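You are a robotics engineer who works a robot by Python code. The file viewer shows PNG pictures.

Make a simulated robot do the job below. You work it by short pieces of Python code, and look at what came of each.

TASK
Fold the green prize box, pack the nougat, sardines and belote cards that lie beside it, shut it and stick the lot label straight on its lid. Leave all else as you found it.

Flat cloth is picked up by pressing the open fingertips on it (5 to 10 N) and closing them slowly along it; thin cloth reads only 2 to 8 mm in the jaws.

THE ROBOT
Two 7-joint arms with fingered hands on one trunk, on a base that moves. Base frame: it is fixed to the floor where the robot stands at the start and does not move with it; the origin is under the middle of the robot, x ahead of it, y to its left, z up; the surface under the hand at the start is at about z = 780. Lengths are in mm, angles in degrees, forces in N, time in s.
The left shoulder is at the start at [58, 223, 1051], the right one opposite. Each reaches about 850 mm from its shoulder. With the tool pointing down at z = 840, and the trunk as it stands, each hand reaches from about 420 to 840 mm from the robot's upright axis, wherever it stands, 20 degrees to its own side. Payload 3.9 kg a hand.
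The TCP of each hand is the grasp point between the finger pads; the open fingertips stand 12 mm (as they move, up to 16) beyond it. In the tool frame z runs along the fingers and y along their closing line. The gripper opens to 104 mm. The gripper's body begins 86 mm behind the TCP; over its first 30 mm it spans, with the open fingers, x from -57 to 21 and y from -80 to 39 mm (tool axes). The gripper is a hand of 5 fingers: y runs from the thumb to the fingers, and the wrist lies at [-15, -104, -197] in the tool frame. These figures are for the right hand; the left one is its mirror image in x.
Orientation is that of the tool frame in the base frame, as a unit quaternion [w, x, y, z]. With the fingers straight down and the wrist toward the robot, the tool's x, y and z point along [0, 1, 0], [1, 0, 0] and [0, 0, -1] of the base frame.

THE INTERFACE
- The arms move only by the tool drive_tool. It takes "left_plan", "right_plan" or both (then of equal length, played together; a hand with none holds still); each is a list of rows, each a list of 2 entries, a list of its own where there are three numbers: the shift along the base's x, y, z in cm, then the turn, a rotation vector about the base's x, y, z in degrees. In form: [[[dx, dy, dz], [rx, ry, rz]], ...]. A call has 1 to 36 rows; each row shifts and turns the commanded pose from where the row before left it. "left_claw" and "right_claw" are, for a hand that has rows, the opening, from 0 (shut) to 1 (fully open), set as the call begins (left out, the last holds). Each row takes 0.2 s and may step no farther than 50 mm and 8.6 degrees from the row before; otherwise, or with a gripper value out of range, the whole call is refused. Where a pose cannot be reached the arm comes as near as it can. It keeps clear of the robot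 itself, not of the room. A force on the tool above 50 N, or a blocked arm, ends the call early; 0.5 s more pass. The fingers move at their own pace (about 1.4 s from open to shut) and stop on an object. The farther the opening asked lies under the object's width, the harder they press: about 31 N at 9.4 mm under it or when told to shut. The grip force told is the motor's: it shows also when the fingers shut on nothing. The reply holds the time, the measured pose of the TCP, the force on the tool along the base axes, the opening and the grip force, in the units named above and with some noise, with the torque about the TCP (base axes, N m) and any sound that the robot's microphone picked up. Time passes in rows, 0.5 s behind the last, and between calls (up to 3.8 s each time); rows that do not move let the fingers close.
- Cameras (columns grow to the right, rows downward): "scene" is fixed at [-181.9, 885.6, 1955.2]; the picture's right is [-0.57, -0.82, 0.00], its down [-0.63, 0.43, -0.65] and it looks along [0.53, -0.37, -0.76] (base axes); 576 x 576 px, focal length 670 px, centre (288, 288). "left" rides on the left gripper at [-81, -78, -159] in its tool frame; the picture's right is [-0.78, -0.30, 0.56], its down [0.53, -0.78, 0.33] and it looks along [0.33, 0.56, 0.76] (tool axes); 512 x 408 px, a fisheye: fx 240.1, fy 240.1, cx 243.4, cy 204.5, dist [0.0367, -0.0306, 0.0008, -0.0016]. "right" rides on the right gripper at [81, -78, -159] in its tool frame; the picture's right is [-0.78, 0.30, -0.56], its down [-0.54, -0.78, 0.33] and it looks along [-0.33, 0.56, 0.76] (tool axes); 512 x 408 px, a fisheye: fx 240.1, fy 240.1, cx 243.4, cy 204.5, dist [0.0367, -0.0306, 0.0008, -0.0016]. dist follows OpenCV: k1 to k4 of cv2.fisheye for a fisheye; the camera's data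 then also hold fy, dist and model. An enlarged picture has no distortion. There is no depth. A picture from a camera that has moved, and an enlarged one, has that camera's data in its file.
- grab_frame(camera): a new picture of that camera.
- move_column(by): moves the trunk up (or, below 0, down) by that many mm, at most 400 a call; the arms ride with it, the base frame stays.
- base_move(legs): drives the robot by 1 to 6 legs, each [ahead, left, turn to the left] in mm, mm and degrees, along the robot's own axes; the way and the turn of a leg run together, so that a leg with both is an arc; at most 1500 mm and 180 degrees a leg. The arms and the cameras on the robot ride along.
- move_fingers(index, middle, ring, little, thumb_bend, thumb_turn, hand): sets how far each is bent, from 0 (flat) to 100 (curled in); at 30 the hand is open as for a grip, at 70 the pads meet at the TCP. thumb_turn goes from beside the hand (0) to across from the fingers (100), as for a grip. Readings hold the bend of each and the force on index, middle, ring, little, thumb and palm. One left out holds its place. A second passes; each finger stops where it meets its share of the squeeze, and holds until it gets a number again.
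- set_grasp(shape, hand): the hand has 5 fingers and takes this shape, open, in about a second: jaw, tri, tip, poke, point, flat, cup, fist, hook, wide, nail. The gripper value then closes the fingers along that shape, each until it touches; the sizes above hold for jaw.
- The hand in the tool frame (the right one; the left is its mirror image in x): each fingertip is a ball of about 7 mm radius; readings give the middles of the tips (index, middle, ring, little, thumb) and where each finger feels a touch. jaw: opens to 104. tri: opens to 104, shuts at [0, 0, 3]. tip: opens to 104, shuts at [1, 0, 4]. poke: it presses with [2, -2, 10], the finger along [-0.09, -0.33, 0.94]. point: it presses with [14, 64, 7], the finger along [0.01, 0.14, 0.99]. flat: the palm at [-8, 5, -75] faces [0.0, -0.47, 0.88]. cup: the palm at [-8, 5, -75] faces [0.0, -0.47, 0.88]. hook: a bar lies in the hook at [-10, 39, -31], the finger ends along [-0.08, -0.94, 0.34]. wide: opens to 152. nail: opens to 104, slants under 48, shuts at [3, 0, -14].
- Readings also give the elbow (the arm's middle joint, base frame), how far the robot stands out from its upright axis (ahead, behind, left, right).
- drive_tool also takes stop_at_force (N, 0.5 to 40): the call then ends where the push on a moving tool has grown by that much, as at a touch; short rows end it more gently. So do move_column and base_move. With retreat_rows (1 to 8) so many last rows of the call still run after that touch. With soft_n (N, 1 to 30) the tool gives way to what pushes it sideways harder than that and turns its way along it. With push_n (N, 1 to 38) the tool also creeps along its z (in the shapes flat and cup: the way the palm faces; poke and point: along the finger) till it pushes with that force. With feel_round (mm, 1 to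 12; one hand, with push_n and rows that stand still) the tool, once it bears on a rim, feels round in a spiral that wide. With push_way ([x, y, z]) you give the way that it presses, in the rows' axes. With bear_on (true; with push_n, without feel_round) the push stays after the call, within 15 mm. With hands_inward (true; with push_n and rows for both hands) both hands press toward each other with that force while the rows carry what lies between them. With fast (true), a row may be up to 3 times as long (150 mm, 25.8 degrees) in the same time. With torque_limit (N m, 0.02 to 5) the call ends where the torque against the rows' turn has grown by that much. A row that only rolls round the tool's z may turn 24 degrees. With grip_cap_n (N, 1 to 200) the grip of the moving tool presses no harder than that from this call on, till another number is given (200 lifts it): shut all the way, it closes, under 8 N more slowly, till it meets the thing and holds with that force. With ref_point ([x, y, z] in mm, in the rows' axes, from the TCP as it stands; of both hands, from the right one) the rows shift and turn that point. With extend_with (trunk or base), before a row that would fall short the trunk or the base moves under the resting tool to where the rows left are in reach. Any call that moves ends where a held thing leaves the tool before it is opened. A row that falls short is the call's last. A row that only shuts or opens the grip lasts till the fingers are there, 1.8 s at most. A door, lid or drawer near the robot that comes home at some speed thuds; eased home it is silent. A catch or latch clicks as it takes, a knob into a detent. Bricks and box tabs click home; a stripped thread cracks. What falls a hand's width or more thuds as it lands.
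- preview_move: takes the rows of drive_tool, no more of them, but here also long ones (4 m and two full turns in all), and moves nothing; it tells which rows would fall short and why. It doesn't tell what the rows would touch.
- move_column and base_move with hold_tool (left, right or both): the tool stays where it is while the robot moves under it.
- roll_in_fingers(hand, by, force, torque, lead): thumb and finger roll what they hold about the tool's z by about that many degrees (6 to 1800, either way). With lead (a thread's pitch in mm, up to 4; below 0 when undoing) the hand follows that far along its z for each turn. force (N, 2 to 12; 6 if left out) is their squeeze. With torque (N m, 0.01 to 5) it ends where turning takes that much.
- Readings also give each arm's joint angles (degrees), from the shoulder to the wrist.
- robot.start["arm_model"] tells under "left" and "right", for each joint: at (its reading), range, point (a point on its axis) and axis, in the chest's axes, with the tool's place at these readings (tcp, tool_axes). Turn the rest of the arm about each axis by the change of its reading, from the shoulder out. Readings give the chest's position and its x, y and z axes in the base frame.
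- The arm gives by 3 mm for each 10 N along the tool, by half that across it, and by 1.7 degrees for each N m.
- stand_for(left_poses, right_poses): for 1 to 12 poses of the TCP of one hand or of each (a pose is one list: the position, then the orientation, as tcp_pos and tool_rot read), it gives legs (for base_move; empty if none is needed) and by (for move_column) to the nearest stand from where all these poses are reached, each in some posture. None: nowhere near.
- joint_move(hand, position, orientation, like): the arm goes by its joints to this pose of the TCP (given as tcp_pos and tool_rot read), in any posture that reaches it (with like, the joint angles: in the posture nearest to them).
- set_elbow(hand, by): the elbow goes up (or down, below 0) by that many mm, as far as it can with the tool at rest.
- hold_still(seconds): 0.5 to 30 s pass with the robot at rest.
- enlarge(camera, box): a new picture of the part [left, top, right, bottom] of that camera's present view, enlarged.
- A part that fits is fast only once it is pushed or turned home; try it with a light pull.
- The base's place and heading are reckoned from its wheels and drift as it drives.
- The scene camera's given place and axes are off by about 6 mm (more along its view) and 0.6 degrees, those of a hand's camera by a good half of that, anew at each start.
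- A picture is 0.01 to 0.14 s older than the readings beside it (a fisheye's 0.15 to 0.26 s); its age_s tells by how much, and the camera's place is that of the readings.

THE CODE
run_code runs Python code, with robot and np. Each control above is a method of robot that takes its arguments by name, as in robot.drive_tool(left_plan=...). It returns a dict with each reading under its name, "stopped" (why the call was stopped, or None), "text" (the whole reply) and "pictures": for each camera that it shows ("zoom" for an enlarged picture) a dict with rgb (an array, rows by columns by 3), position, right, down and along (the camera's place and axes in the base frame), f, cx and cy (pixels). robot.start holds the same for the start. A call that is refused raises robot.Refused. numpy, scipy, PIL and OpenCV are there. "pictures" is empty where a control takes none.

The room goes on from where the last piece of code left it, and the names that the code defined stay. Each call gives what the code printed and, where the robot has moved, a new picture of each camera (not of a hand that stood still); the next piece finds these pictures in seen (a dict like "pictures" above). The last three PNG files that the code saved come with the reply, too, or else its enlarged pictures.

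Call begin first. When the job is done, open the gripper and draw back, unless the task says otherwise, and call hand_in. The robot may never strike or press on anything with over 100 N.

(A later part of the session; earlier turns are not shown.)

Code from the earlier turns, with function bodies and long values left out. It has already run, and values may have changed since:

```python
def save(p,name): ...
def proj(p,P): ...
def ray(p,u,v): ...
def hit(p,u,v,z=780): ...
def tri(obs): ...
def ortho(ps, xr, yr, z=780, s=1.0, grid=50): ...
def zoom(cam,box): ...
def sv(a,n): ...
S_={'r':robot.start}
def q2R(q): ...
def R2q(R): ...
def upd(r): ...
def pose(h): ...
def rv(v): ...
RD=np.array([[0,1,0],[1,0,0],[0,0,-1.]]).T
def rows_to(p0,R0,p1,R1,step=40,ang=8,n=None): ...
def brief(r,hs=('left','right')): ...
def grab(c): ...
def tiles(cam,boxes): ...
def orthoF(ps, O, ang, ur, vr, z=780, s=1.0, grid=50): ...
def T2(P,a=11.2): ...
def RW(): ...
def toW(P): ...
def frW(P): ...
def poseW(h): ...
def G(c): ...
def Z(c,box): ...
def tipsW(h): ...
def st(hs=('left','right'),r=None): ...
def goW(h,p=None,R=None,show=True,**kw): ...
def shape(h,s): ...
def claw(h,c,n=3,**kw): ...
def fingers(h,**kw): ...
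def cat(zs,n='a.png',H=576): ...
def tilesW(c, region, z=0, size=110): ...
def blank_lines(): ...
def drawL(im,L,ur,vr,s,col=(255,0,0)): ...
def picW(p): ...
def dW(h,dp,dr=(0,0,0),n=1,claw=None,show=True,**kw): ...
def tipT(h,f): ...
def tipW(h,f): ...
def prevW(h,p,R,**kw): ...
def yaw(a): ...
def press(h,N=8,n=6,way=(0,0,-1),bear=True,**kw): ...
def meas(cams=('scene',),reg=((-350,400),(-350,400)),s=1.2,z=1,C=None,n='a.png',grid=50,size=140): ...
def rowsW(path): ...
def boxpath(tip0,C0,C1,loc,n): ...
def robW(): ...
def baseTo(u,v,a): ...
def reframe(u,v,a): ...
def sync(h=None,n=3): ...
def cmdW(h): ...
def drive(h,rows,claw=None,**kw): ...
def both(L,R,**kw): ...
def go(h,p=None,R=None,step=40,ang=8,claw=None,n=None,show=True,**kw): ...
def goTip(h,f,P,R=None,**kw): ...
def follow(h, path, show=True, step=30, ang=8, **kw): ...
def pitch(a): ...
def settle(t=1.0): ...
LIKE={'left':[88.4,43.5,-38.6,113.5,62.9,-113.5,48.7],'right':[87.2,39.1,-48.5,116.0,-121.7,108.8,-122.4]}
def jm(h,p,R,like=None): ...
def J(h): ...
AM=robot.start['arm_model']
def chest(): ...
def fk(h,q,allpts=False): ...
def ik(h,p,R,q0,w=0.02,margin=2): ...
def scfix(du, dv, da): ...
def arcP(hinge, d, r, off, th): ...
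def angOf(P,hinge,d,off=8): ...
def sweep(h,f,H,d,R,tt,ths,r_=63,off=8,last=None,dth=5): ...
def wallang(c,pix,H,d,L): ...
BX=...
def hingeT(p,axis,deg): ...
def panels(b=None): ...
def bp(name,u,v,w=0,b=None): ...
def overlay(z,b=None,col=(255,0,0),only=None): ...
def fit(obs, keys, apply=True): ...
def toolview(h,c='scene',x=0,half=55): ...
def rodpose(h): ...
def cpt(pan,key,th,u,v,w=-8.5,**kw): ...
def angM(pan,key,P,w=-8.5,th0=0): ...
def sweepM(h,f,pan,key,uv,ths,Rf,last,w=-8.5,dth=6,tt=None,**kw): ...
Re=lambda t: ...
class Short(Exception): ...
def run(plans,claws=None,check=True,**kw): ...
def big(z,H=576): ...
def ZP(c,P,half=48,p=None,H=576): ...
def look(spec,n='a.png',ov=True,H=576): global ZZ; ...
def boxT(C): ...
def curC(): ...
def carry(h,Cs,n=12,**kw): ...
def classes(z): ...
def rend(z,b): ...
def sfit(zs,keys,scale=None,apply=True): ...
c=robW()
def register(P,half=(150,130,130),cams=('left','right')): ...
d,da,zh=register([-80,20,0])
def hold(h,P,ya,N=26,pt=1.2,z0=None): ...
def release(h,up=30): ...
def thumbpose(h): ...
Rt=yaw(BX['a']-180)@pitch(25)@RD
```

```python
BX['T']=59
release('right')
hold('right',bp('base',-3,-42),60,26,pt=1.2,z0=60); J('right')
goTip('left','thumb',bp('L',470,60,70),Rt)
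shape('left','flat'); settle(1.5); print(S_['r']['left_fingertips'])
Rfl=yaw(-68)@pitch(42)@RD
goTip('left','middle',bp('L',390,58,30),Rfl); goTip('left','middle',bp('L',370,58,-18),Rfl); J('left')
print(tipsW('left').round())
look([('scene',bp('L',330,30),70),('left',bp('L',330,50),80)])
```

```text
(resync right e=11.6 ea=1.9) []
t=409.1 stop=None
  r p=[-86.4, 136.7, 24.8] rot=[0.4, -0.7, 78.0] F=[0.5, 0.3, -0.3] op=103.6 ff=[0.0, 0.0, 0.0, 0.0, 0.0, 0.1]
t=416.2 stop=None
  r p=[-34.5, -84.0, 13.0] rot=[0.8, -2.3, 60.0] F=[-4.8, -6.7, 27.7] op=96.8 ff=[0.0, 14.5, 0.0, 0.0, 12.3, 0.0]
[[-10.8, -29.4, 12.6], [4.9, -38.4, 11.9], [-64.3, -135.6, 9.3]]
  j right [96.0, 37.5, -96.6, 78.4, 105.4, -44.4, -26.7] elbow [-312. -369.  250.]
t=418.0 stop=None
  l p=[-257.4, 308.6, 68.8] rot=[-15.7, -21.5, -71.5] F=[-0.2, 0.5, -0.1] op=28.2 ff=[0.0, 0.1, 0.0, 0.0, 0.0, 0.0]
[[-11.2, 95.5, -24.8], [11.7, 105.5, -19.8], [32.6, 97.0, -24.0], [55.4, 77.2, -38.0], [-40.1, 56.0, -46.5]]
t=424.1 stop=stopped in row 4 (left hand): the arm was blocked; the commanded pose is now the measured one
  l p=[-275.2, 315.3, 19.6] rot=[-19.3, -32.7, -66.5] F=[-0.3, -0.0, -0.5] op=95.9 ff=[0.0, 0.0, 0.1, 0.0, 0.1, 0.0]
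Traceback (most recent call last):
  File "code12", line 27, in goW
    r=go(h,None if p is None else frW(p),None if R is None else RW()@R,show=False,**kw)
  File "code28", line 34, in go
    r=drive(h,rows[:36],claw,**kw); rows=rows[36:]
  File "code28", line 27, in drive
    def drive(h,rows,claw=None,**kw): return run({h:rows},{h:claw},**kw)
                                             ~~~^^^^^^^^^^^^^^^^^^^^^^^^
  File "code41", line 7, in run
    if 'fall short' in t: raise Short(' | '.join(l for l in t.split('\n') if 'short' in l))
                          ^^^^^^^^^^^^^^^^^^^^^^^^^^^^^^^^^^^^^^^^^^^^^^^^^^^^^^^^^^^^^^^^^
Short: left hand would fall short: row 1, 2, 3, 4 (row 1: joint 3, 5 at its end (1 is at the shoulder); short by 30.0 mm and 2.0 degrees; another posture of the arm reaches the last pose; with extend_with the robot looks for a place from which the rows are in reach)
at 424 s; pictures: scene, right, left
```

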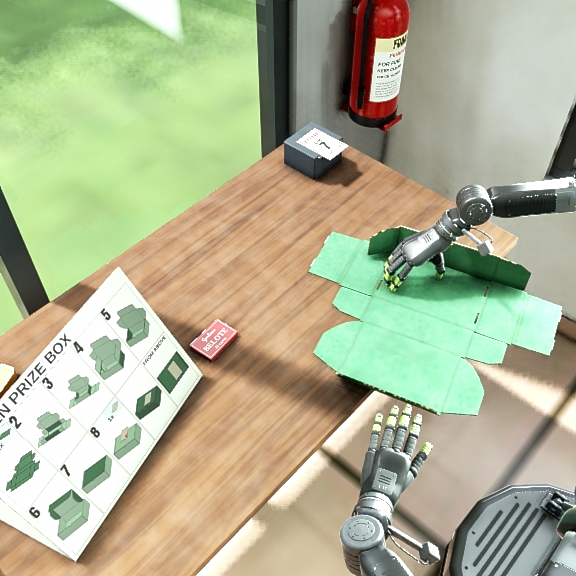

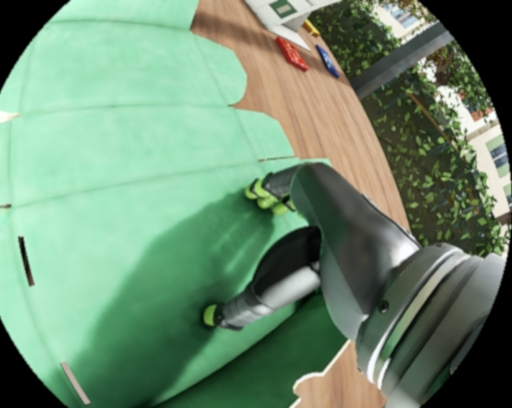

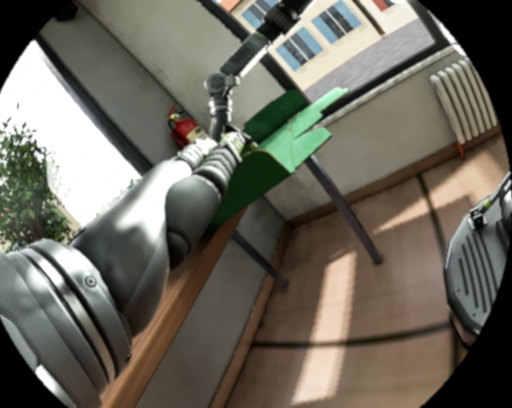

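```python
J('left'); print(AM['left']['range'])
def iks(h,p,R,n=14,seed=0):
    rng=np.random.default_rng(seed); rg=np.array(AM[h]['range']); out=[]
    for i in range(n):
        q0=np.array(LIKE[h])+rng.normal(0,35,7)*(i>0)
        q,e=ik(h,np.array(p,float),R,q0,w=0.003,margin=4)
        if e<1.5:
            el=fk(h,q,True)[2][3]; out.append((np.min(np.minimum(q-rg[:,0],rg[:,1]-q)),q,el))
    out.sort(key=lambda t:-t[0])
    return out
tt=tipT('left','middle')
for ya,pt in ((-68,42),(-45,42),(-30,42)):
    R=yaw(ya)@pitch(pt)@RD; print(ya,pt)
    for m,q,el in iks('left',bp('L',290,58,-12)-R@tt,R)[:5]: print('  ',round(m),q.round(),el.round())
```

```text
j left [130.1, 95.8, -148.0, 112.8, 165.3, -43.5, -109.1] elbow [-600.  585.  246.]
[[-66.0, 170.0], [-23.0, 147.0], [-147.0, 147.0], [2.0, 144.0], [-164.0, 164.0], [-115.0, 115.0], [-172.0, 172.0]]
-68 42
   44 [ 56.  70. -94. 100.  15.  37.  36.] [-498.  559.  179.]
   44 [ 54.  70. -92. 100.  14.  37.  37.] [-500.  560.  177.]
   44 [ 51.  70. -87. 100.  11.  37.  39.] [-505.  559.  173.]
   44 [ 56.  70. -94. 100.  15.  37.  35.] [-498.  559.  180.]
   44 [ 33.  68. -65. 100.  -4.  36.  51.] [-529.  556.  147.]
-45 42
   26 [ -9.  58. -26. 118.   3.  10.  34.] [-632.  532.   94.]
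   26 [ -6.  60. -30. 118.  20.  10.  18.] [-622.  539.  102.]
   26 [ -4.  62. -33. 118.  31.  11.   8.] [-614.  543.  109.]
   26 [ -4.  62. -34. 118.  32.  11.   8.] [-614.  543.  109.]
   26 [ -4.  62. -34. 118.  32.  11.   8.] [-614.  543.  109.]
-30 42
   19 [-21.  38. -15. 125.   8.  -4.  14.] [-710.  455.   36.]
   19 [-21.  38. -15. 125.   9.  -4.  14.] [-710.  455.   36.]
   19 [  67.   62. -128.  125.  -71.  -60.  126.] [-459.  542.  173.]
   19 [  44.   67. -100.  125.  -73.  -48.  121.] [-513.  553.  148.]
   19 [-22.  36. -14. 125.  26.  -5.  -4.] [-714.  449.   33.]
at 424 s; pictures: none, as the robot has not moved
```

```python
def arcB(phi,r_,vb,off=8.5):
    T=panels()['base'][0]; t=np.radians(phi)
    return (T@np.array([78.5+r_*np.cos(t)+off*np.sin(t),vb,r_*np.sin(t)-off*np.cos(t),1]))[:3]
for ya in (-73,-85):
    R=yaw(ya)@pitch(42)@RD; print(ya)
    for q0 in ([0,50,-20,105,110,-50,-60],[20,60,-40,105,130,-40,-80]):
        q=np.array(q0,float)
        for P in (bp('L',370,58,-15),arcB(0,205,58),arcB(30,205,58),arcB(60,205,58),arcB(95,205,58)):
            q,e=ik('left',P-R@tt,R,q,w=0.02); print('  ',round(e,1),q.round(),fk('left',q,True)[2][3].round())
        print()
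```

```text
-73
   0.0 [ -0.  45.  -0.  90. 127. -72. -96.] [-611.  492.   41.]
   0.0 [  6.  40.  -8.  97. 118. -62. -88.] [-588.  468.   18.]
   0.0 [ 11.  47.  -8. 112. 117. -56. -69.] [-568.  496.   46.]
   0.0 [ 27.  44. -17. 119. 103. -52. -45.] [-499.  481.   48.]
   0.0 [ 43.  26. -31. 115.  80. -52. -27.] [-412.  396.   34.]

   0.0 [   4.   60.  -20.   90.  147.  -61. -109.] [-589.  540.  102.]
   0.0 [  13.   54.  -28.   97.  139.  -50. -100.] [-563.  520.   74.]
   0.0 [ 20.  63. -28. 112. 137. -41. -84.] [-547.  547.  120.]
   0.0 [ 41.  59. -40. 119. 120. -34. -55.] [-486.  534.  127.]
   0.0 [ 56.  40. -50. 115.  89. -34. -25.] [-391.  456.  103.]

-85
   0.0 [ 14.  46. -10.  78. 127. -85. -99.] [-553.  492.   43.]
   0.0 [ 19.  40. -15.  85. 120. -76. -92.] [-532.  464.   22.]
   0.0 [ 23.  44. -14. 100. 121. -71. -75.] [-518.  485.   45.]
   0.0 [ 36.  40. -21. 106. 114. -65. -57.] [-459.  465.   53.]
   0.0 [ 50.  26. -32. 102. 100. -60. -45.] [-384.  392.   56.]

   0.0 [  21.   57.  -31.   78.  143.  -76. -109.] [-538.  529.   92.]
   0.0 [  26.   51.  -35.   85.  137.  -66. -101.] [-515.  506.   70.]
   0.0 [ 32.  57. -34. 100. 137. -60. -85.] [-506.  529.  106.]
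   0.0 [ 47.  52. -40. 106. 129. -53. -66.] [-453.  511.  114.]
   0.0 [ 61.  36. -51. 102. 115. -45. -50.] [-370.  442.  113.]
at 424 s; pictures: none, as the robot has not moved
```

```python
sync('left',1)
Rfl=yaw(-75)@pitch(42)@RD
def jmq(h,p,R,q0):
    q,e=ik(h,np.array(p,float),R,q0); qa=np.array(S_['r'][h+'_joint angles'])
    print('q',q.round(),'e',round(e,1),'mid',[fk(h,qa+(q-qa)*t)[0].round().tolist() for t in (0.25,0.5,0.75)])
    return q
P=bp('L',440,90,60)-Rfl@tt; print(P)
q=jmq('left',P,Rfl,[10,50,-10,95,125,-65,-90])
```

```text
[-316.80647601  361.74108737  -24.30754652]
q [-15.  52.  19.  98. 134. -80. -92.] e 0.0 mid [[-267.0, 295.0, 33.0], [-263.0, 245.0, 35.0], [-268.0, 253.0, 22.0]]
at 427 s; pictures: scene
```

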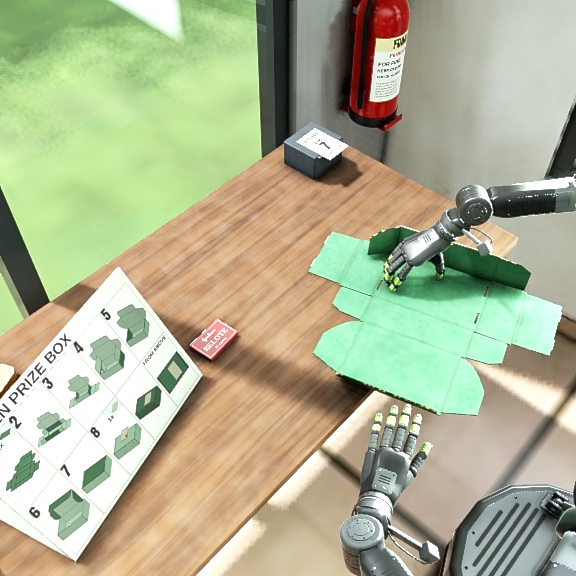

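```python
dW('left',[0,0,130],n=4); J('left')
P=bp('L',440,80,170)-Rfl@tt
q=jmq('left',P,Rfl,[10,50,-10,95,125,-65,-90])
jm('left',P,Rfl,q)
goTip('left','middle',bp('L',390,58,60),Rfl); J('left')
goTip('left','middle',bp('L',370,58,-18),Rfl); J('left')
print(tipsW('left').round())
look([('scene',bp('L',330,30),70),('left',bp('L',330,50),80)])
```

```text
t=430.1 stop=None
  l p=[-275.6, 314.9, 147.9] rot=[-19.2, -32.7, -66.5] F=[0.5, 0.3, -0.8] op=95.9 ff=[0.0, 0.0, 0.1, 0.0, 0.0, 0.0]
  j left [129.1, 102.3, -120.2, 119.9, 149.9, -51.7, -75.0] elbow [-633.  583.  239.]
q [-11.  54.  31. 106. 135. -83. -73.] e 0.0 mid [[-273.0, 298.0, 152.0], [-269.0, 259.0, 148.0], [-271.0, 270.0, 132.0]]
t=435.6 stop=None
  l p=[-306.5, 364.0, 85.6] rot=[-27.3, -36.1, -71.7] F=[0.1, 0.2, -0.2] op=95.9 ff=[0.0, 0.0, 0.0, 0.0, 0.0, 0.1]
  j [-10.9, 53.9, 32.5, 106.5, 135.6, -83.2, -73.2] elbow [-636.  530.   94.]
t=436.9 stop=None
  l p=[-269.1, 323.5, -24.8] rot=[-27.5, -36.1, -71.7] F=[0.1, -0.6, -0.2] op=95.9 ff=[0.1, 0.0, 0.0, 0.0, 0.1, 0.0]
  j left [-1.0, 46.7, 11.6, 97.2, 125.9, -78.8, -85.1] elbow [-609.  499.   50.]
t=438.1 stop=None
  l p=[-265.7, 303.4, -104.0] rot=[-27.4, -36.2, -71.7] F=[0.8, -0.3, -0.2] op=95.9 ff=[0.0, 0.0, 0.0, 0.0, 0.0, 0.0]
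  j left [2.1, 40.5, 4.0, 87.9, 121.2, -78.9, -94.8] elbow [-600.  473.   25.]
[[-263.  248.  -21.]
 [-238.  244.  -18.]
 [-220.  258.  -21.]
 [-205.  287.  -24.]
 [-302.  283.  -32.]]
at 438 s; pictures: scene, left, a.png
```

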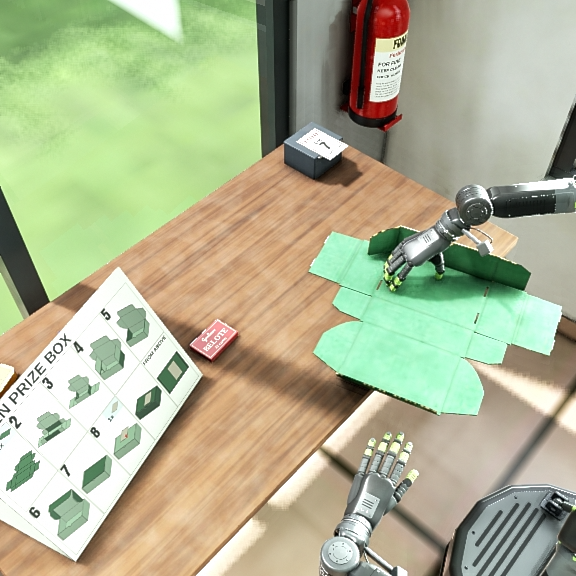

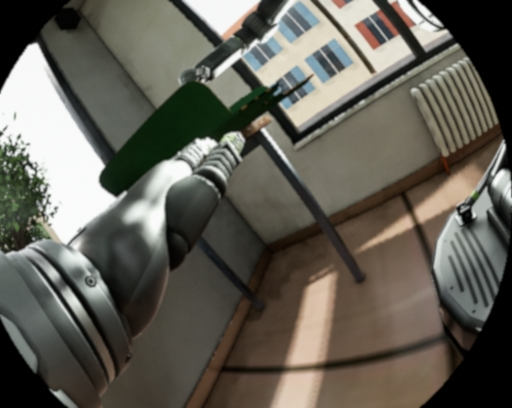

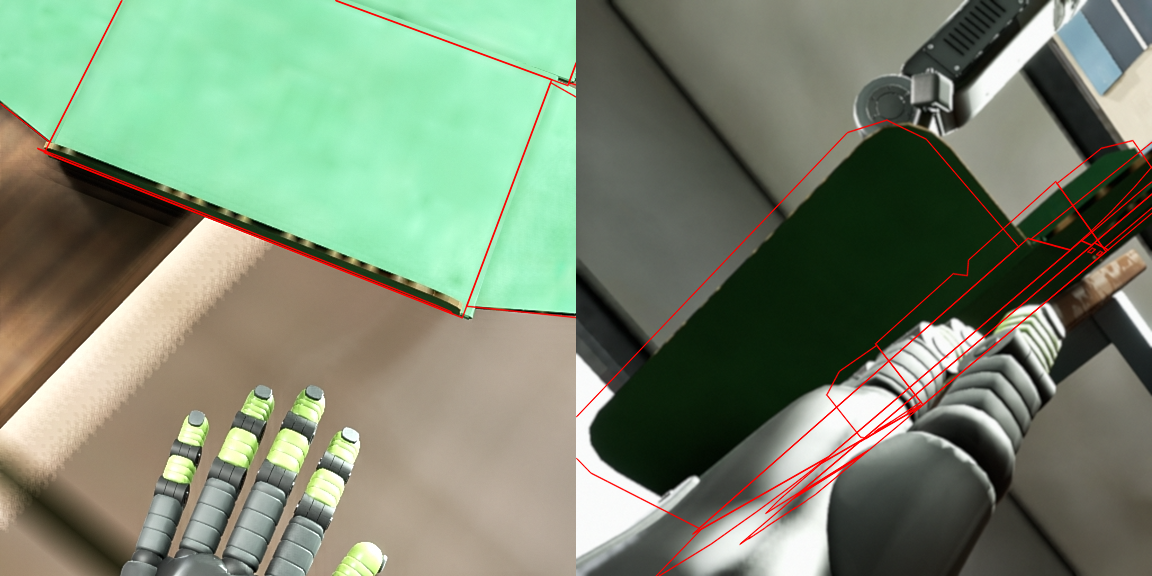

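```python
goTip('left','middle',arcB(0,200,52)+[0,0,-9],Rfl,step=15)
def sweepB(h,f,phis,last,r_,vb,Rf,tt,dth=5,**kw):
    for ph in phis:
        ts=np.linspace(last,ph,max(2,int(abs(ph-last)/dth)+1))[1:]; last=ph
        path=[(arcB(t,r_,vb)-(Rf(t) if callable(Rf) else Rf)@tt,(Rf(t) if callable(Rf) else Rf)) for t in ts]
        r=follow(h,path,show=False,**kw); o='left' if h=='right' else 'right'
        q=(np.linalg.inv(panels()['base'][0])@np.r_[tipW(h,f),1])[:3]-[78.5,0,0]; rho=np.hypot(q[0],q[2])
        print('cmd',ph,'phi %.1f r %.0f'%(np.degrees(np.arctan2(q[2],q[0])+np.arcsin(8.5/rho)),rho),r[h+'_finger forces'],(RW().T@np.array(r[h+'_wrist_force'])).round(1),'| o',r[o+'_finger forces'],r['stopped'] or '')
        if r['stopped']: break
    return r
sweepB('left','middle',[5,15,30,45,60],0,200,52,Rfl,tt)
BX['B']=48;BX['L']=20
look([('scene',bp('B',150,0),110),('right',bp('B',150,0),130)])
```

```text
t=443.1 stop=None
  l p=[-234.5, 219.0, -101.4] rot=[-27.2, -36.1, -71.6] F=[-1.1, -0.9, -0.2] op=95.9 ff=[0.0, 0.0, 0.1, 0.0, 0.0, 0.0]
cmd 5 phi 4.6 r 200 [0.0, 0.4, 0.0, 0.0, 0.0, 0.0] [ 0.2 -0.1 -0.2] | o [0.0, 13.3, 0.0, 0.0, 12.7, 0.0] 
cmd 15 phi 14.2 r 200 [0.0, 1.0, 0.0, 0.0, 0.0, 0.0] [-1.1 -1.  -2.1] | o [0.0, 10.7, 0.0, 0.0, 14.6, 0.0] 
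cmd 30 phi 29.9 r 198 [0.1, 1.5, 0.0, 0.0, 0.0, 0.1] [-0.9  0.4 -0.7] | o [0.0, 12.7, 0.0, 0.0, 12.9, 0.1] 
cmd 45 phi 44.6 r 199 [0.1, 1.7, 0.1, 0.1, 0.0, 0.0] [-0.   0.3 -1.4] | o [0.0, 13.3, 0.0, 0.0, 12.3, 0.0] 
cmd 60 phi 60.2 r 208 [0.0, 1.3, 0.1, 0.0, 0.1, 0.0] [-0.5  0.5  0. ] | o [0.1, 12.5, 0.0, 0.0, 13.6, 0.0]
at 449 s; pictures: scene, left, a.png
```

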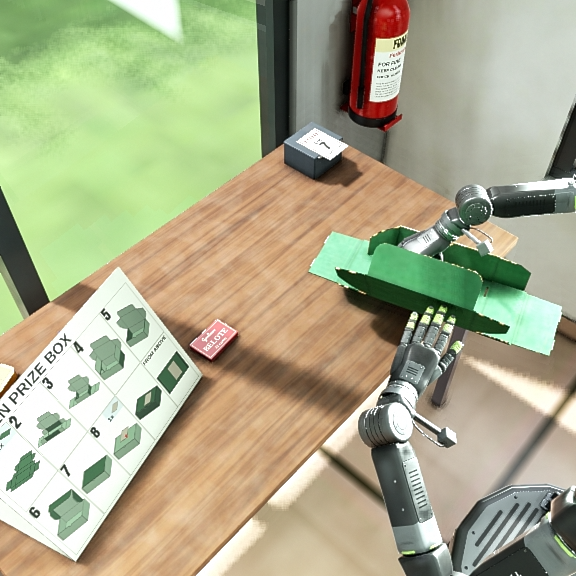

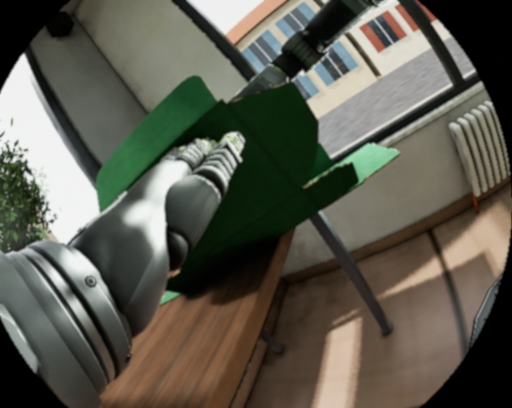

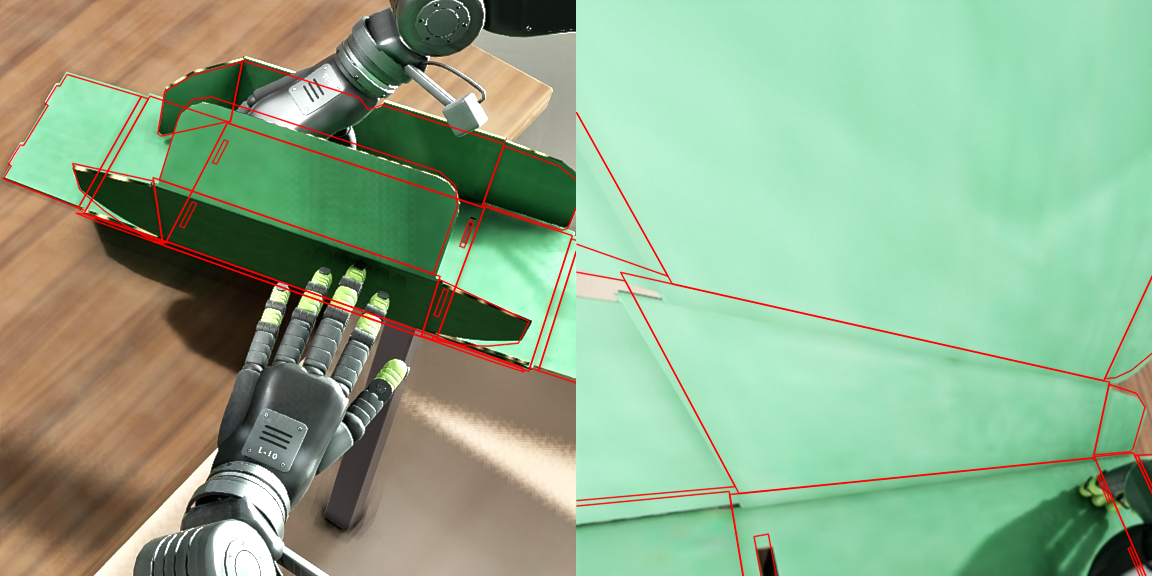

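```python
follow('left',[(arcB(ph,r_,52)-Rfl@tt,Rfl) for ph,r_ in ((59,175),(58,150),(57,125),(56,100))])
sweepB('left','middle',[70,82,94],56,100,52,Rfl,tt)
print(S_['r']['left_fingertips'][1])
BX['B']=88;BX['L']=10
look([('scene',bp('B',150,0),110),('right',bp('B',150,0),130)])
sweepB('left','middle',[70,45],94,100,52,Rfl,tt)
dW('left',(yaw(BX['a'])@np.array([90,0,0])).tolist(),n=3)
```

```text
t=452.2 stop=None
  l p=[-194.4, 89.1, -4.9] rot=[-27.5, -36.1, -71.5] F=[-1.1, 2.6, 0.1] op=95.9 ff=[0.1, 2.1, 0.1, 0.1, 0.1, 0.0]
cmd 70 phi 69.5 r 97 [0.0, 2.7, 0.1, 0.1, 0.1, 0.0] [-0.1  2.6 -0.4] | o [0.1, 13.0, 0.1, 0.0, 13.6, 0.0] 
cmd 82 phi 81.9 r 102 [0.0, 2.1, 0.0, 0.1, 0.0, 0.1] [-0.2  1.5 -1.5] | o [0.1, 11.9, 0.0, 0.0, 14.2, 0.0] 
cmd 94 phi 92.0 r 110 [0.0, 2.0, 0.0, 0.1, 0.1, 0.0] [-0.6  2.3 -0.4] | o [0.1, 11.9, 0.0, 0.0, 14.0, 0.0] 
[11.1, 110.2, -28.2]
cmd 70 phi 68.7 r 94 [0.0, 1.1, 0.0, 0.0, 0.1, 0.1] [-1.2  0.7 -0.8] | o [0.0, 12.6, 0.0, 0.0, 13.7, 0.0] 
cmd 45 phi 44.8 r 100 [0.0, 0.1, 0.0, 0.0, 0.1, 0.0] [-0.6  0.5 -0.4] | o [0.0, 12.1, 0.1, 0.1, 14.0, 0.0] 
t=460.6 stop=None
  l p=[-224.2, 187.3, -19.5] rot=[-27.3, -35.9, -71.6] F=[0.7, -0.2, 0.2] op=95.9 ff=[0.0, 0.0, 0.0, 0.0, 0.0, 0.1]
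at 461 s; pictures: scene, left, a.png
```

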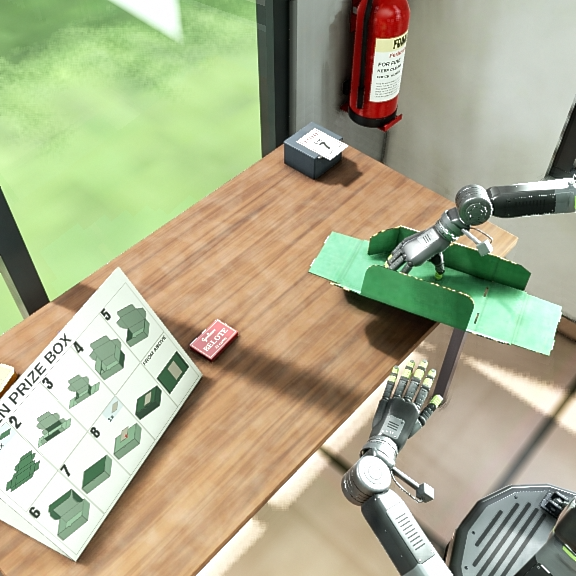

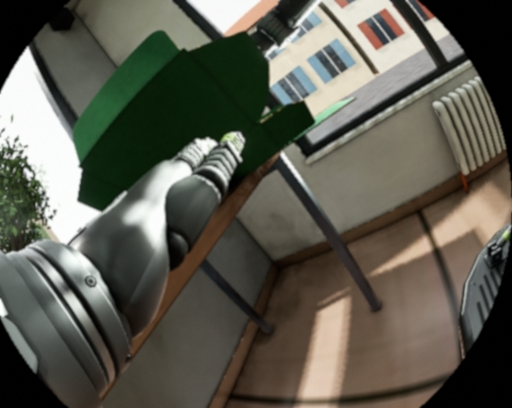

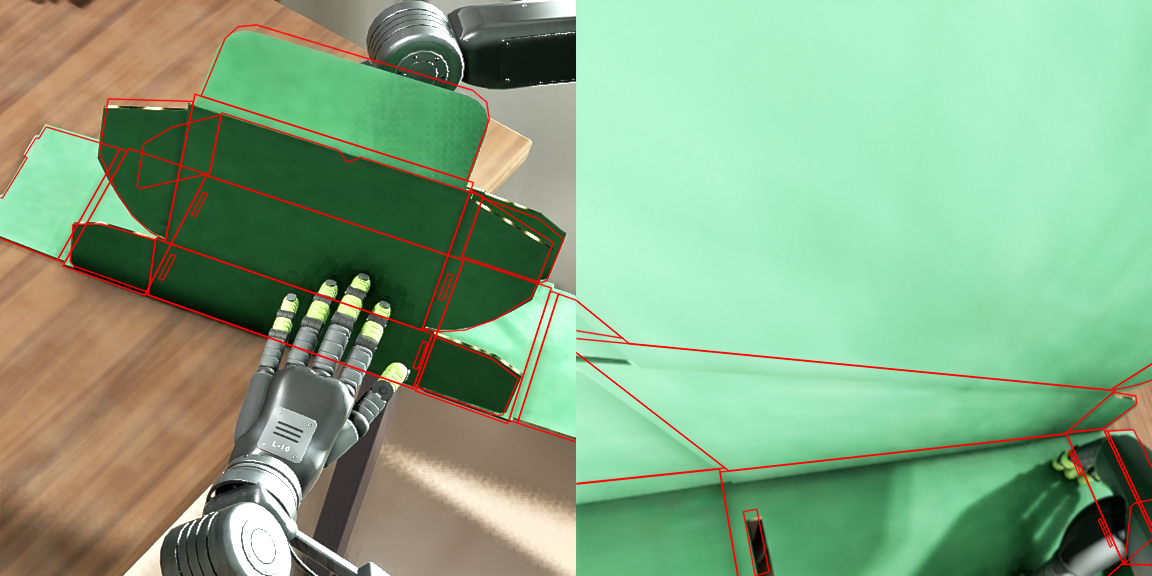

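```python
goW('left',[-270,380,-10]); goW('left',[-230,420,180],yaw(-30)@pitch(10)@RD); J('left')
shape('left','jaw')
release('right'); dW('right',[0,-40,120],n=4)
BX['B']=50;BX['L']=-3
look([('scene',[-60,-30,50],150),('left',[-80,0,60],130)],H=700); sfit(ZZ,['u','v','a','B','L','F']); cat([overlay(z) for z in ZZ],H=700)
```

```text
t=464.3 stop=None
  l p=[-270.5, 380.2, -9.4] rot=[-27.4, -35.8, -71.6] F=[0.1, -0.0, -0.4] op=95.9 ff=[0.0, 0.0, 0.0, 0.0, 0.1, 0.1]
t=466.2 stop=None
  l p=[-231.0, 421.4, 179.6] rot=[-2.7, -10.2, -29.7] F=[-0.9, 0.0, -0.2] op=95.9 ff=[0.1, 0.1, 0.0, 0.0, 0.1, 0.0]
  j left [-19.5, 78.6, 53.6, 119.1, 99.0, -68.9, -7.8] elbow [-600.  584.  223.]
   (resync right e=11.8 ea=1.3) []
t=469.0 stop=None
  r p=[-32.6, -83.0, 26.4] rot=[0.8, -0.9, 59.9] F=[-0.2, 0.2, 0.5] op=99.1 ff=[0.1, 0.0, 0.0, 0.0, 0.0, 0.0]
t=470.4 stop=None
  r p=[-34.0, -122.7, 143.7] rot=[0.8, -0.9, 59.8] F=[1.4, 0.5, 0.1] op=99.1 ff=[0.1, 0.1, 0.0, 0.1, 0.1, 0.0]
{'u': -73.2, 'v': -96.2, 'a': 107.3, 'B': 47.6, 'L': 2.7, 'F': 86.2} miss 3247.0
at 471 s; pictures: scene, right, left, a.png
```

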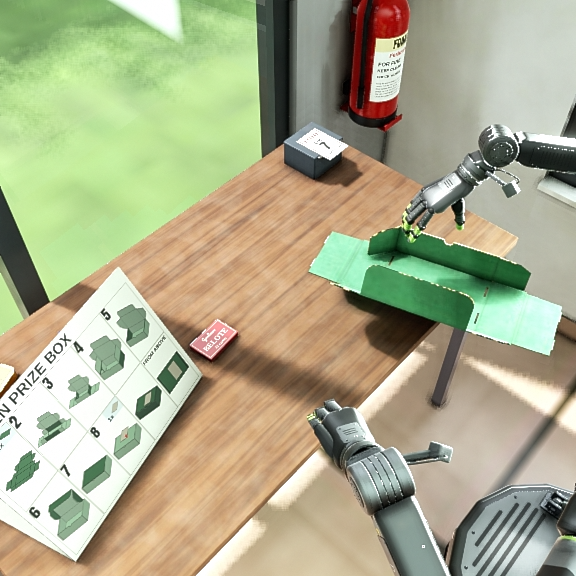

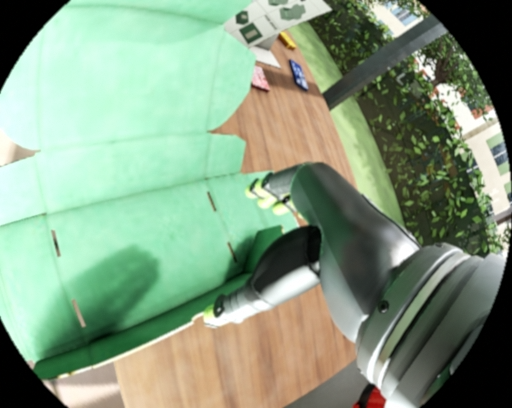

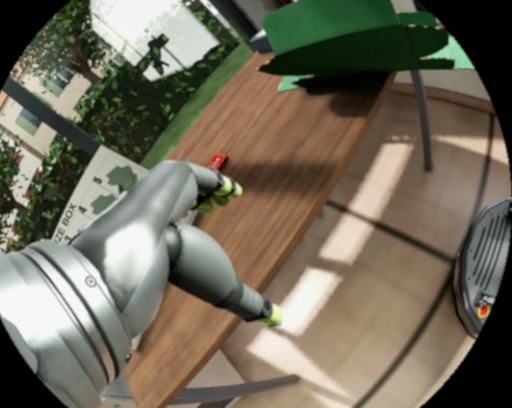

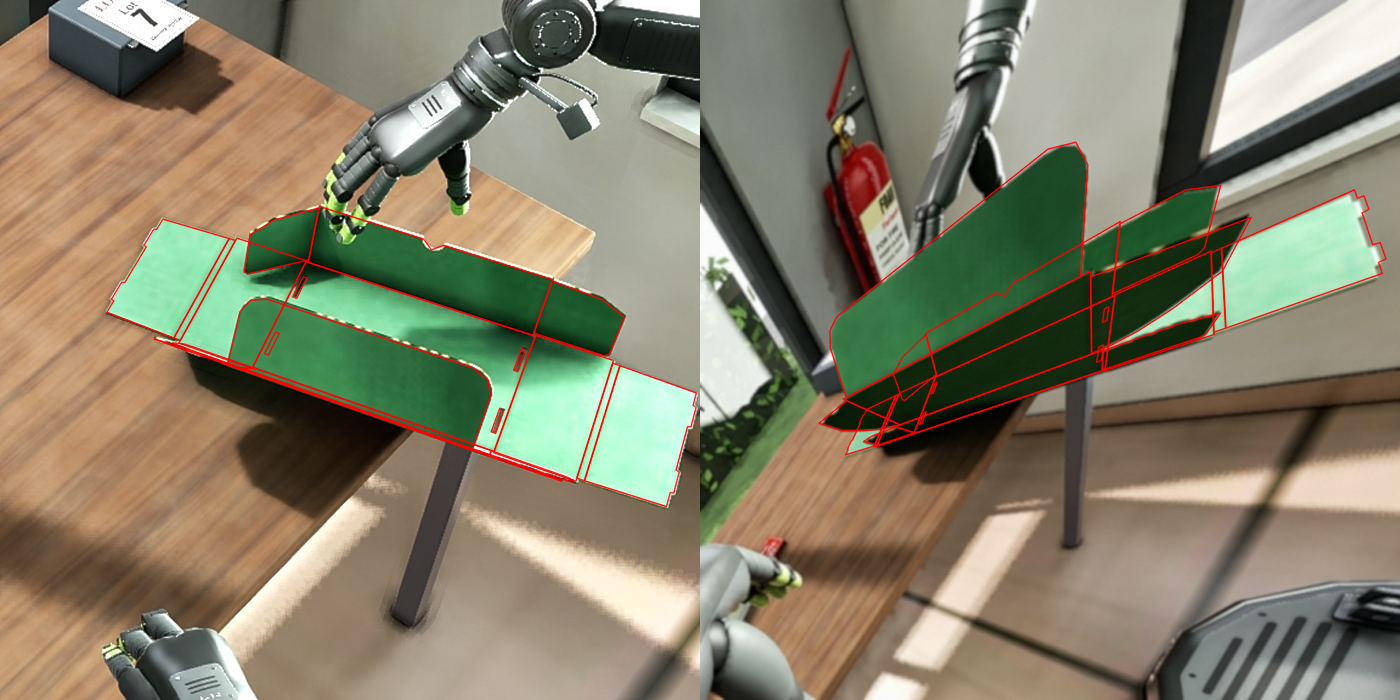

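```python
def pinchF(h,vb,cap=24,r_=55,pt=None):
    Rp=yaw(BX['a'])@pitch(max(0,88-BX['F']) if pt is None else pt)@RD
    P=bp('F',-78.5-r_,vb)
    claw(h,0.45,3)
    goW(h,P+[0,0,85],Rp,show=False); goW(h,P,Rp,step=20,show=False)
    r=claw(h,0,8,grip_cap_n=cap); st(h); J(h)
goW('left',[-200,330,230],yaw(-10)@RD); J('left')
pinchF('right',45)
carry('right',[[-62,-70,60]],n=10)
look([('scene',[-60,-30,50],150)],H=700); sfit(ZZ,['u','v','a']); cat([overlay(z) for z in ZZ],H=700)
```

```text
t=474.7 stop=None
  l p=[-199.9, 331.5, 230.6] rot=[-0.1, -0.2, -9.9] F=[-0.3, -0.4, 0.4] op=96.8 ff=[0.0, 0.0, 0.1, 0.1, 0.1, 0.1]
  j left [-19.1, 108.1, 53.3, 122.0, 93.6, -70.2, 38.5] elbow [-519.  563.  367.]
t=482.9 stop=None
  r p=[-93.1, -189.0, 54.0] rot=[2.1, -1.7, 107.2] F=[0.2, 0.6, -0.5] op=0.2 ff=[14.3, 5.8, 0.8, 0.1, 20.7, 0.1]
  j right [94.3, 43.2, -85.5, 66.7, 125.2, -85.2, -85.4] elbow [-334. -394.  252.]
t=485.5 stop=None
  r p=[-143.1, -119.8, 54.8] rot=[1.0, -2.0, 60.2] F=[0.4, -0.3, 0.0] op=0.2 ff=[13.4, 6.6, 2.1, 0.1, 22.2, 0.0]
{'u': -57.0, 'v': -82.5, 'a': 52.3} miss 1665.0
at 486 s; pictures: scene, right, left, a.png
```

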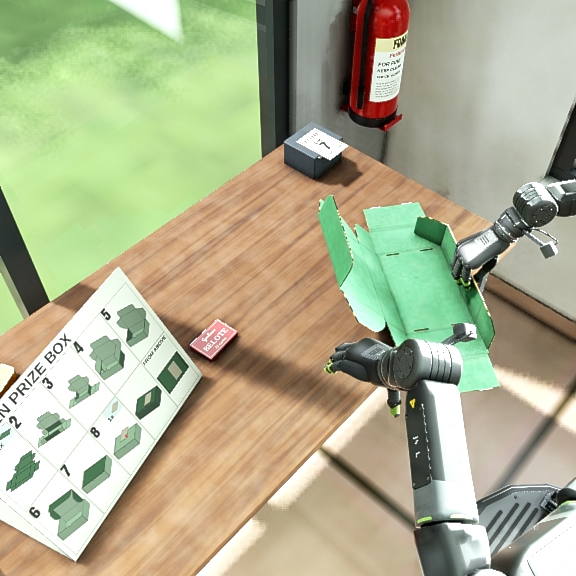

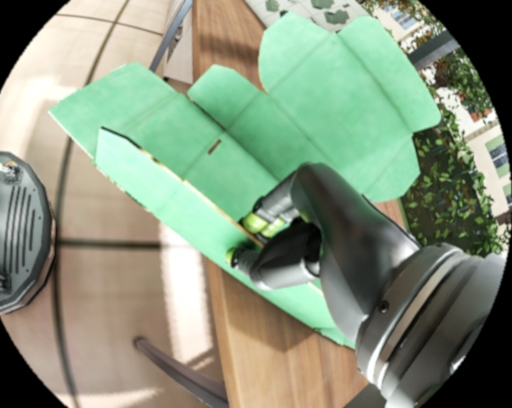

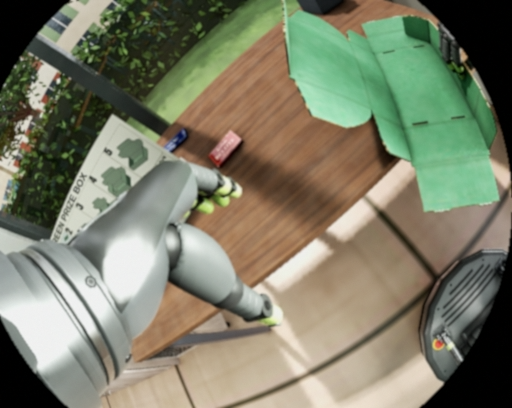

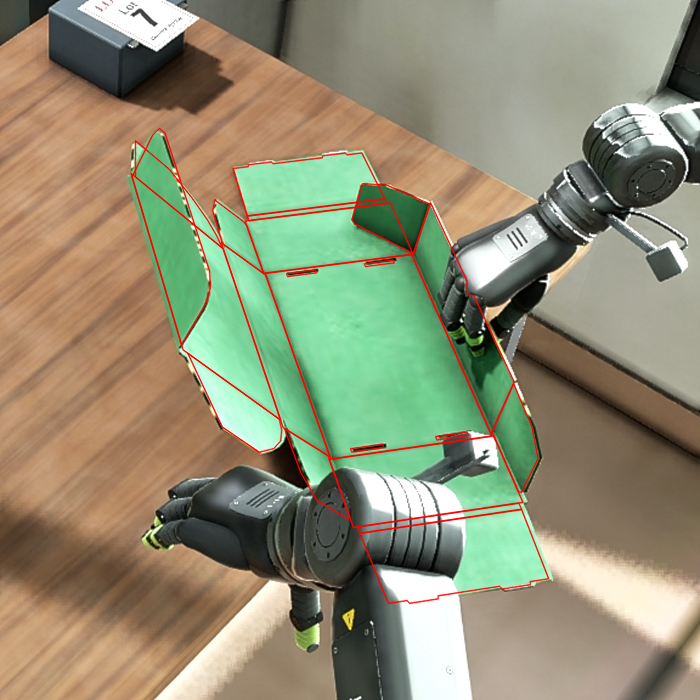

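```python
carry('right',[[-70,-25,20],[-82,0,0]],n=7)
look([('scene',[-60,-30,50],150),('right',[-60,0,50],130)],H=700); sfit(ZZ,['u','v','a'])
if abs(BX['a'])>1.5 or abs(BX['u']+82)>3: 
    carry('right',[[-82,0,0]],n=4)
claw('right',0.45,5); dW('right',[-10,0,80],n=3)
look([('scene',[-60,-30,50],150),('right',[-60,0,50],130)],H=700); sfit(ZZ,['u','v','a','F','B','L']); cat([overlay(z) for z in ZZ],H=700)
```

```text
t=490.9 stop=None
  r p=[-164.6, 45.0, 53.9] rot=[-0.0, -1.8, 7.5] F=[-0.4, -0.1, -0.8] op=0.2 ff=[17.2, 3.6, 3.4, 1.2, 25.6, 0.0]
{'u': -83.3, 'v': 7.2, 'a': 4.7} miss 25553.0
t=494.1 stop=None
  r p=[-159.4, 44.1, 53.5] rot=[-0.2, -2.1, 3.1] F=[-1.0, 0.2, 0.1] op=0.2 ff=[12.8, 5.0, 3.8, 0.3, 22.0, 0.0]
t=497.9 stop=None
  r p=[-167.8, 45.5, 135.5] rot=[-0.3, -2.2, 3.0] F=[0.2, -0.1, 0.7] op=46.7 ff=[0.1, 0.0, 0.0, 0.1, 0.0, 0.1]
{'u': -84.1, 'v': -5.9, 'a': -3.0, 'F': 100.5, 'B': 44.5, 'L': 4.7} miss 14768.0
at 498 s; pictures: scene, right, a.png
```

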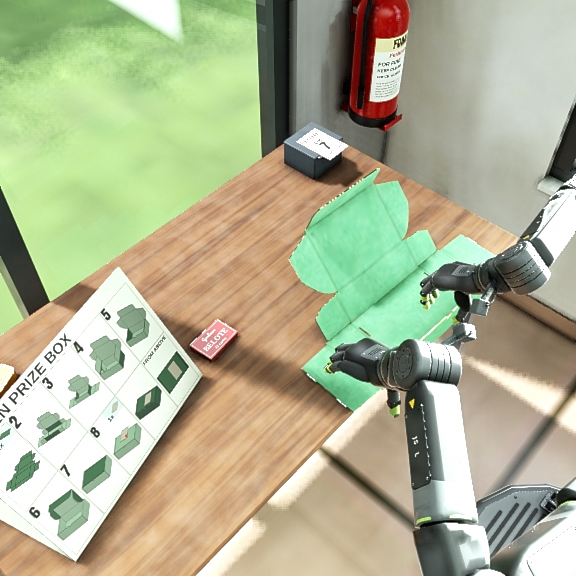

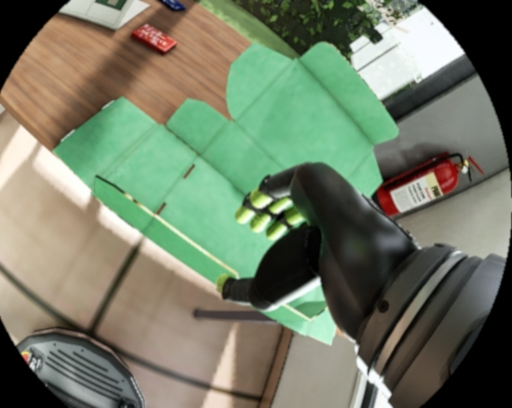

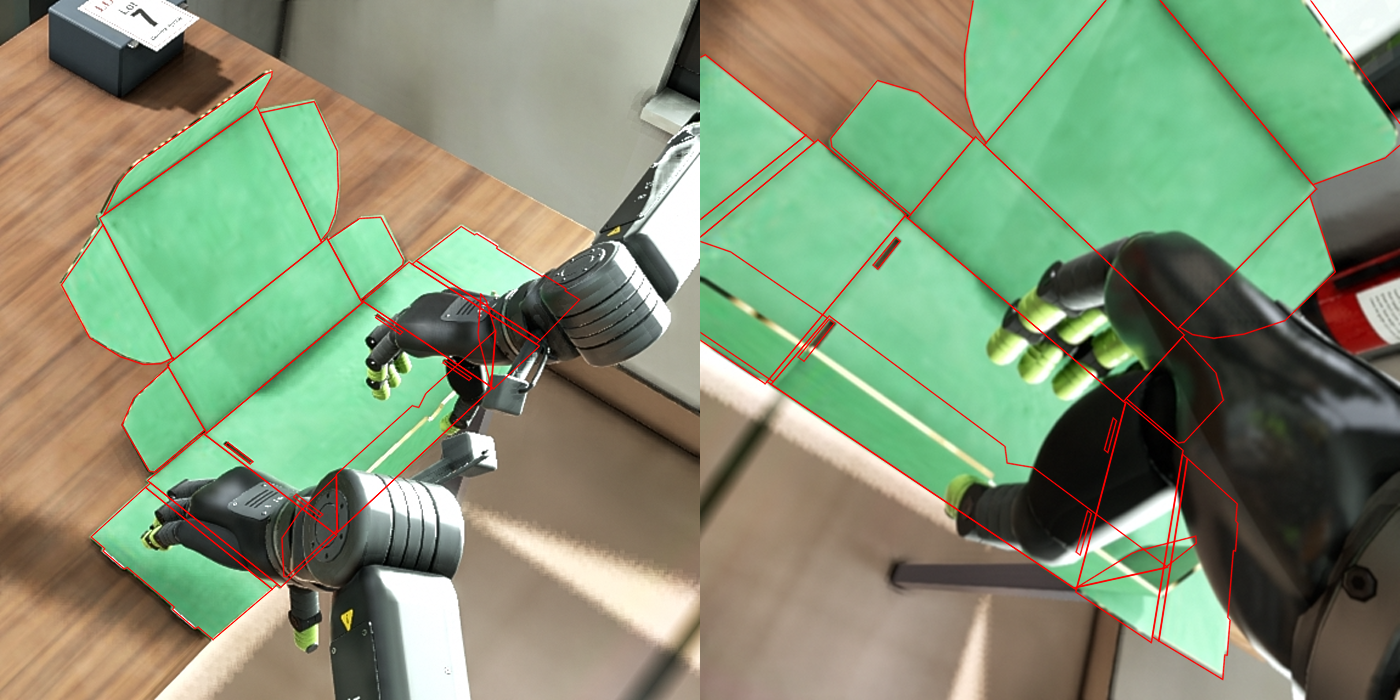

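```python
BX['F']=86
sync(n=1)
q=jmq('left',[-170,330,220],yaw(-10)@RD,[90,60,-55,115,80,-85,30])
jm('left',[-170,330,220],yaw(-10)@RD,q)
goW('right',[-150,-250,220],RD); shape('right','hook'); settle(1.0); print(S_['r']['right_fingertips'])
```

```text
q [ 93.  67. -53. 117.  79. -89.  36.] e 0.0 mid [[-217.0, 410.0, 230.0], [-216.0, 423.0, 208.0], [-194.0, 384.0, 200.0]]
t=505.0 stop=None
  l p=[-167.6, 330.4, 220.8] rot=[-0.2, 0.0, -9.9] F=[-0.9, -0.4, -0.2] op=96.8 ff=[0.0, 0.0, 0.0, 0.0, 0.0, 0.0]
  j [-34.0, 109.8, 70.8, 116.6, 91.9, -74.2, 37.1] elbow [-484.  561.  338.]
t=507.1 stop=None
  r p=[-151.8, -250.9, 219.1] rot=[0.7, -0.0, 0.1] F=[-0.4, -0.1, -0.8] op=46.7 ff=[0.0, 0.0, 0.0, 0.0, 0.0, 0.0]
[[7.2, 32.4, -17.4], [-9.3, 37.7, -11.1], [-28.0, 31.0, -14.9], [-46.6, 20.7, -30.0], [48.5, 47.3, -41.5]]
at 510 s; pictures: scene, right, left
```

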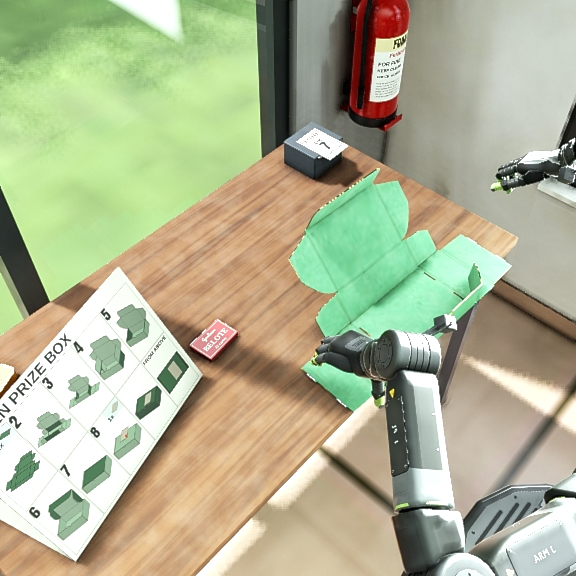

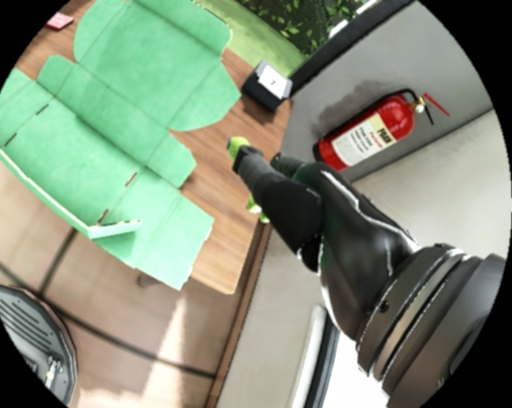

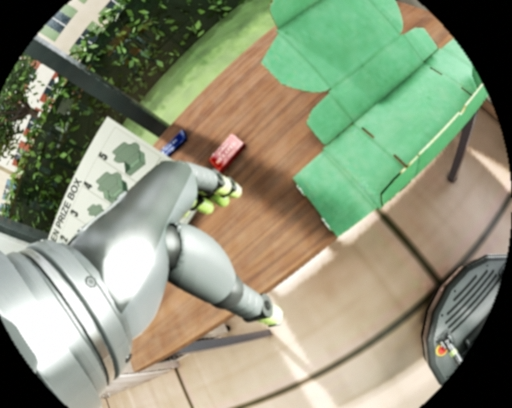

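```python
goW('left',[-250,480,230],yaw(25)@RD); J('left')
q=jmq('left',[-170,400,210],yaw(10)@RD,LIKE['left'])
jm('left',[-170,400,210],yaw(10)@RD,q)
```

```text
t=513.4 stop=None
  l p=[-249.7, 481.5, 229.3] rot=[-0.2, 0.1, 25.0] F=[-0.2, -0.1, 0.0] op=96.8 ff=[0.1, 0.1, 0.0, 0.0, 0.0, 0.0]
  j left [-21.4, 89.1, 66.4, 121.5, 77.5, -98.1, 50.1] elbow [-572.  591.  275.]
q [  75.   67.  -31.  116.   67. -102.   43.] e 0.0 mid [[-251.0, 495.0, 212.0], [-233.0, 481.0, 193.0], [-202.0, 445.0, 191.0]]
t=517.7 stop=None
  l p=[-170.6, 399.7, 210.5] rot=[-0.2, 0.0, 10.0] F=[-0.1, 0.1, -0.6] op=96.8 ff=[0.0, 0.0, 0.0, 0.0, 0.0, 0.0]
  j [74.2, 66.6, -28.7, 116.4, 67.0, -103.1, 42.9] elbow [-449.  554.  224.]
at 518 s; pictures: scene, left
```

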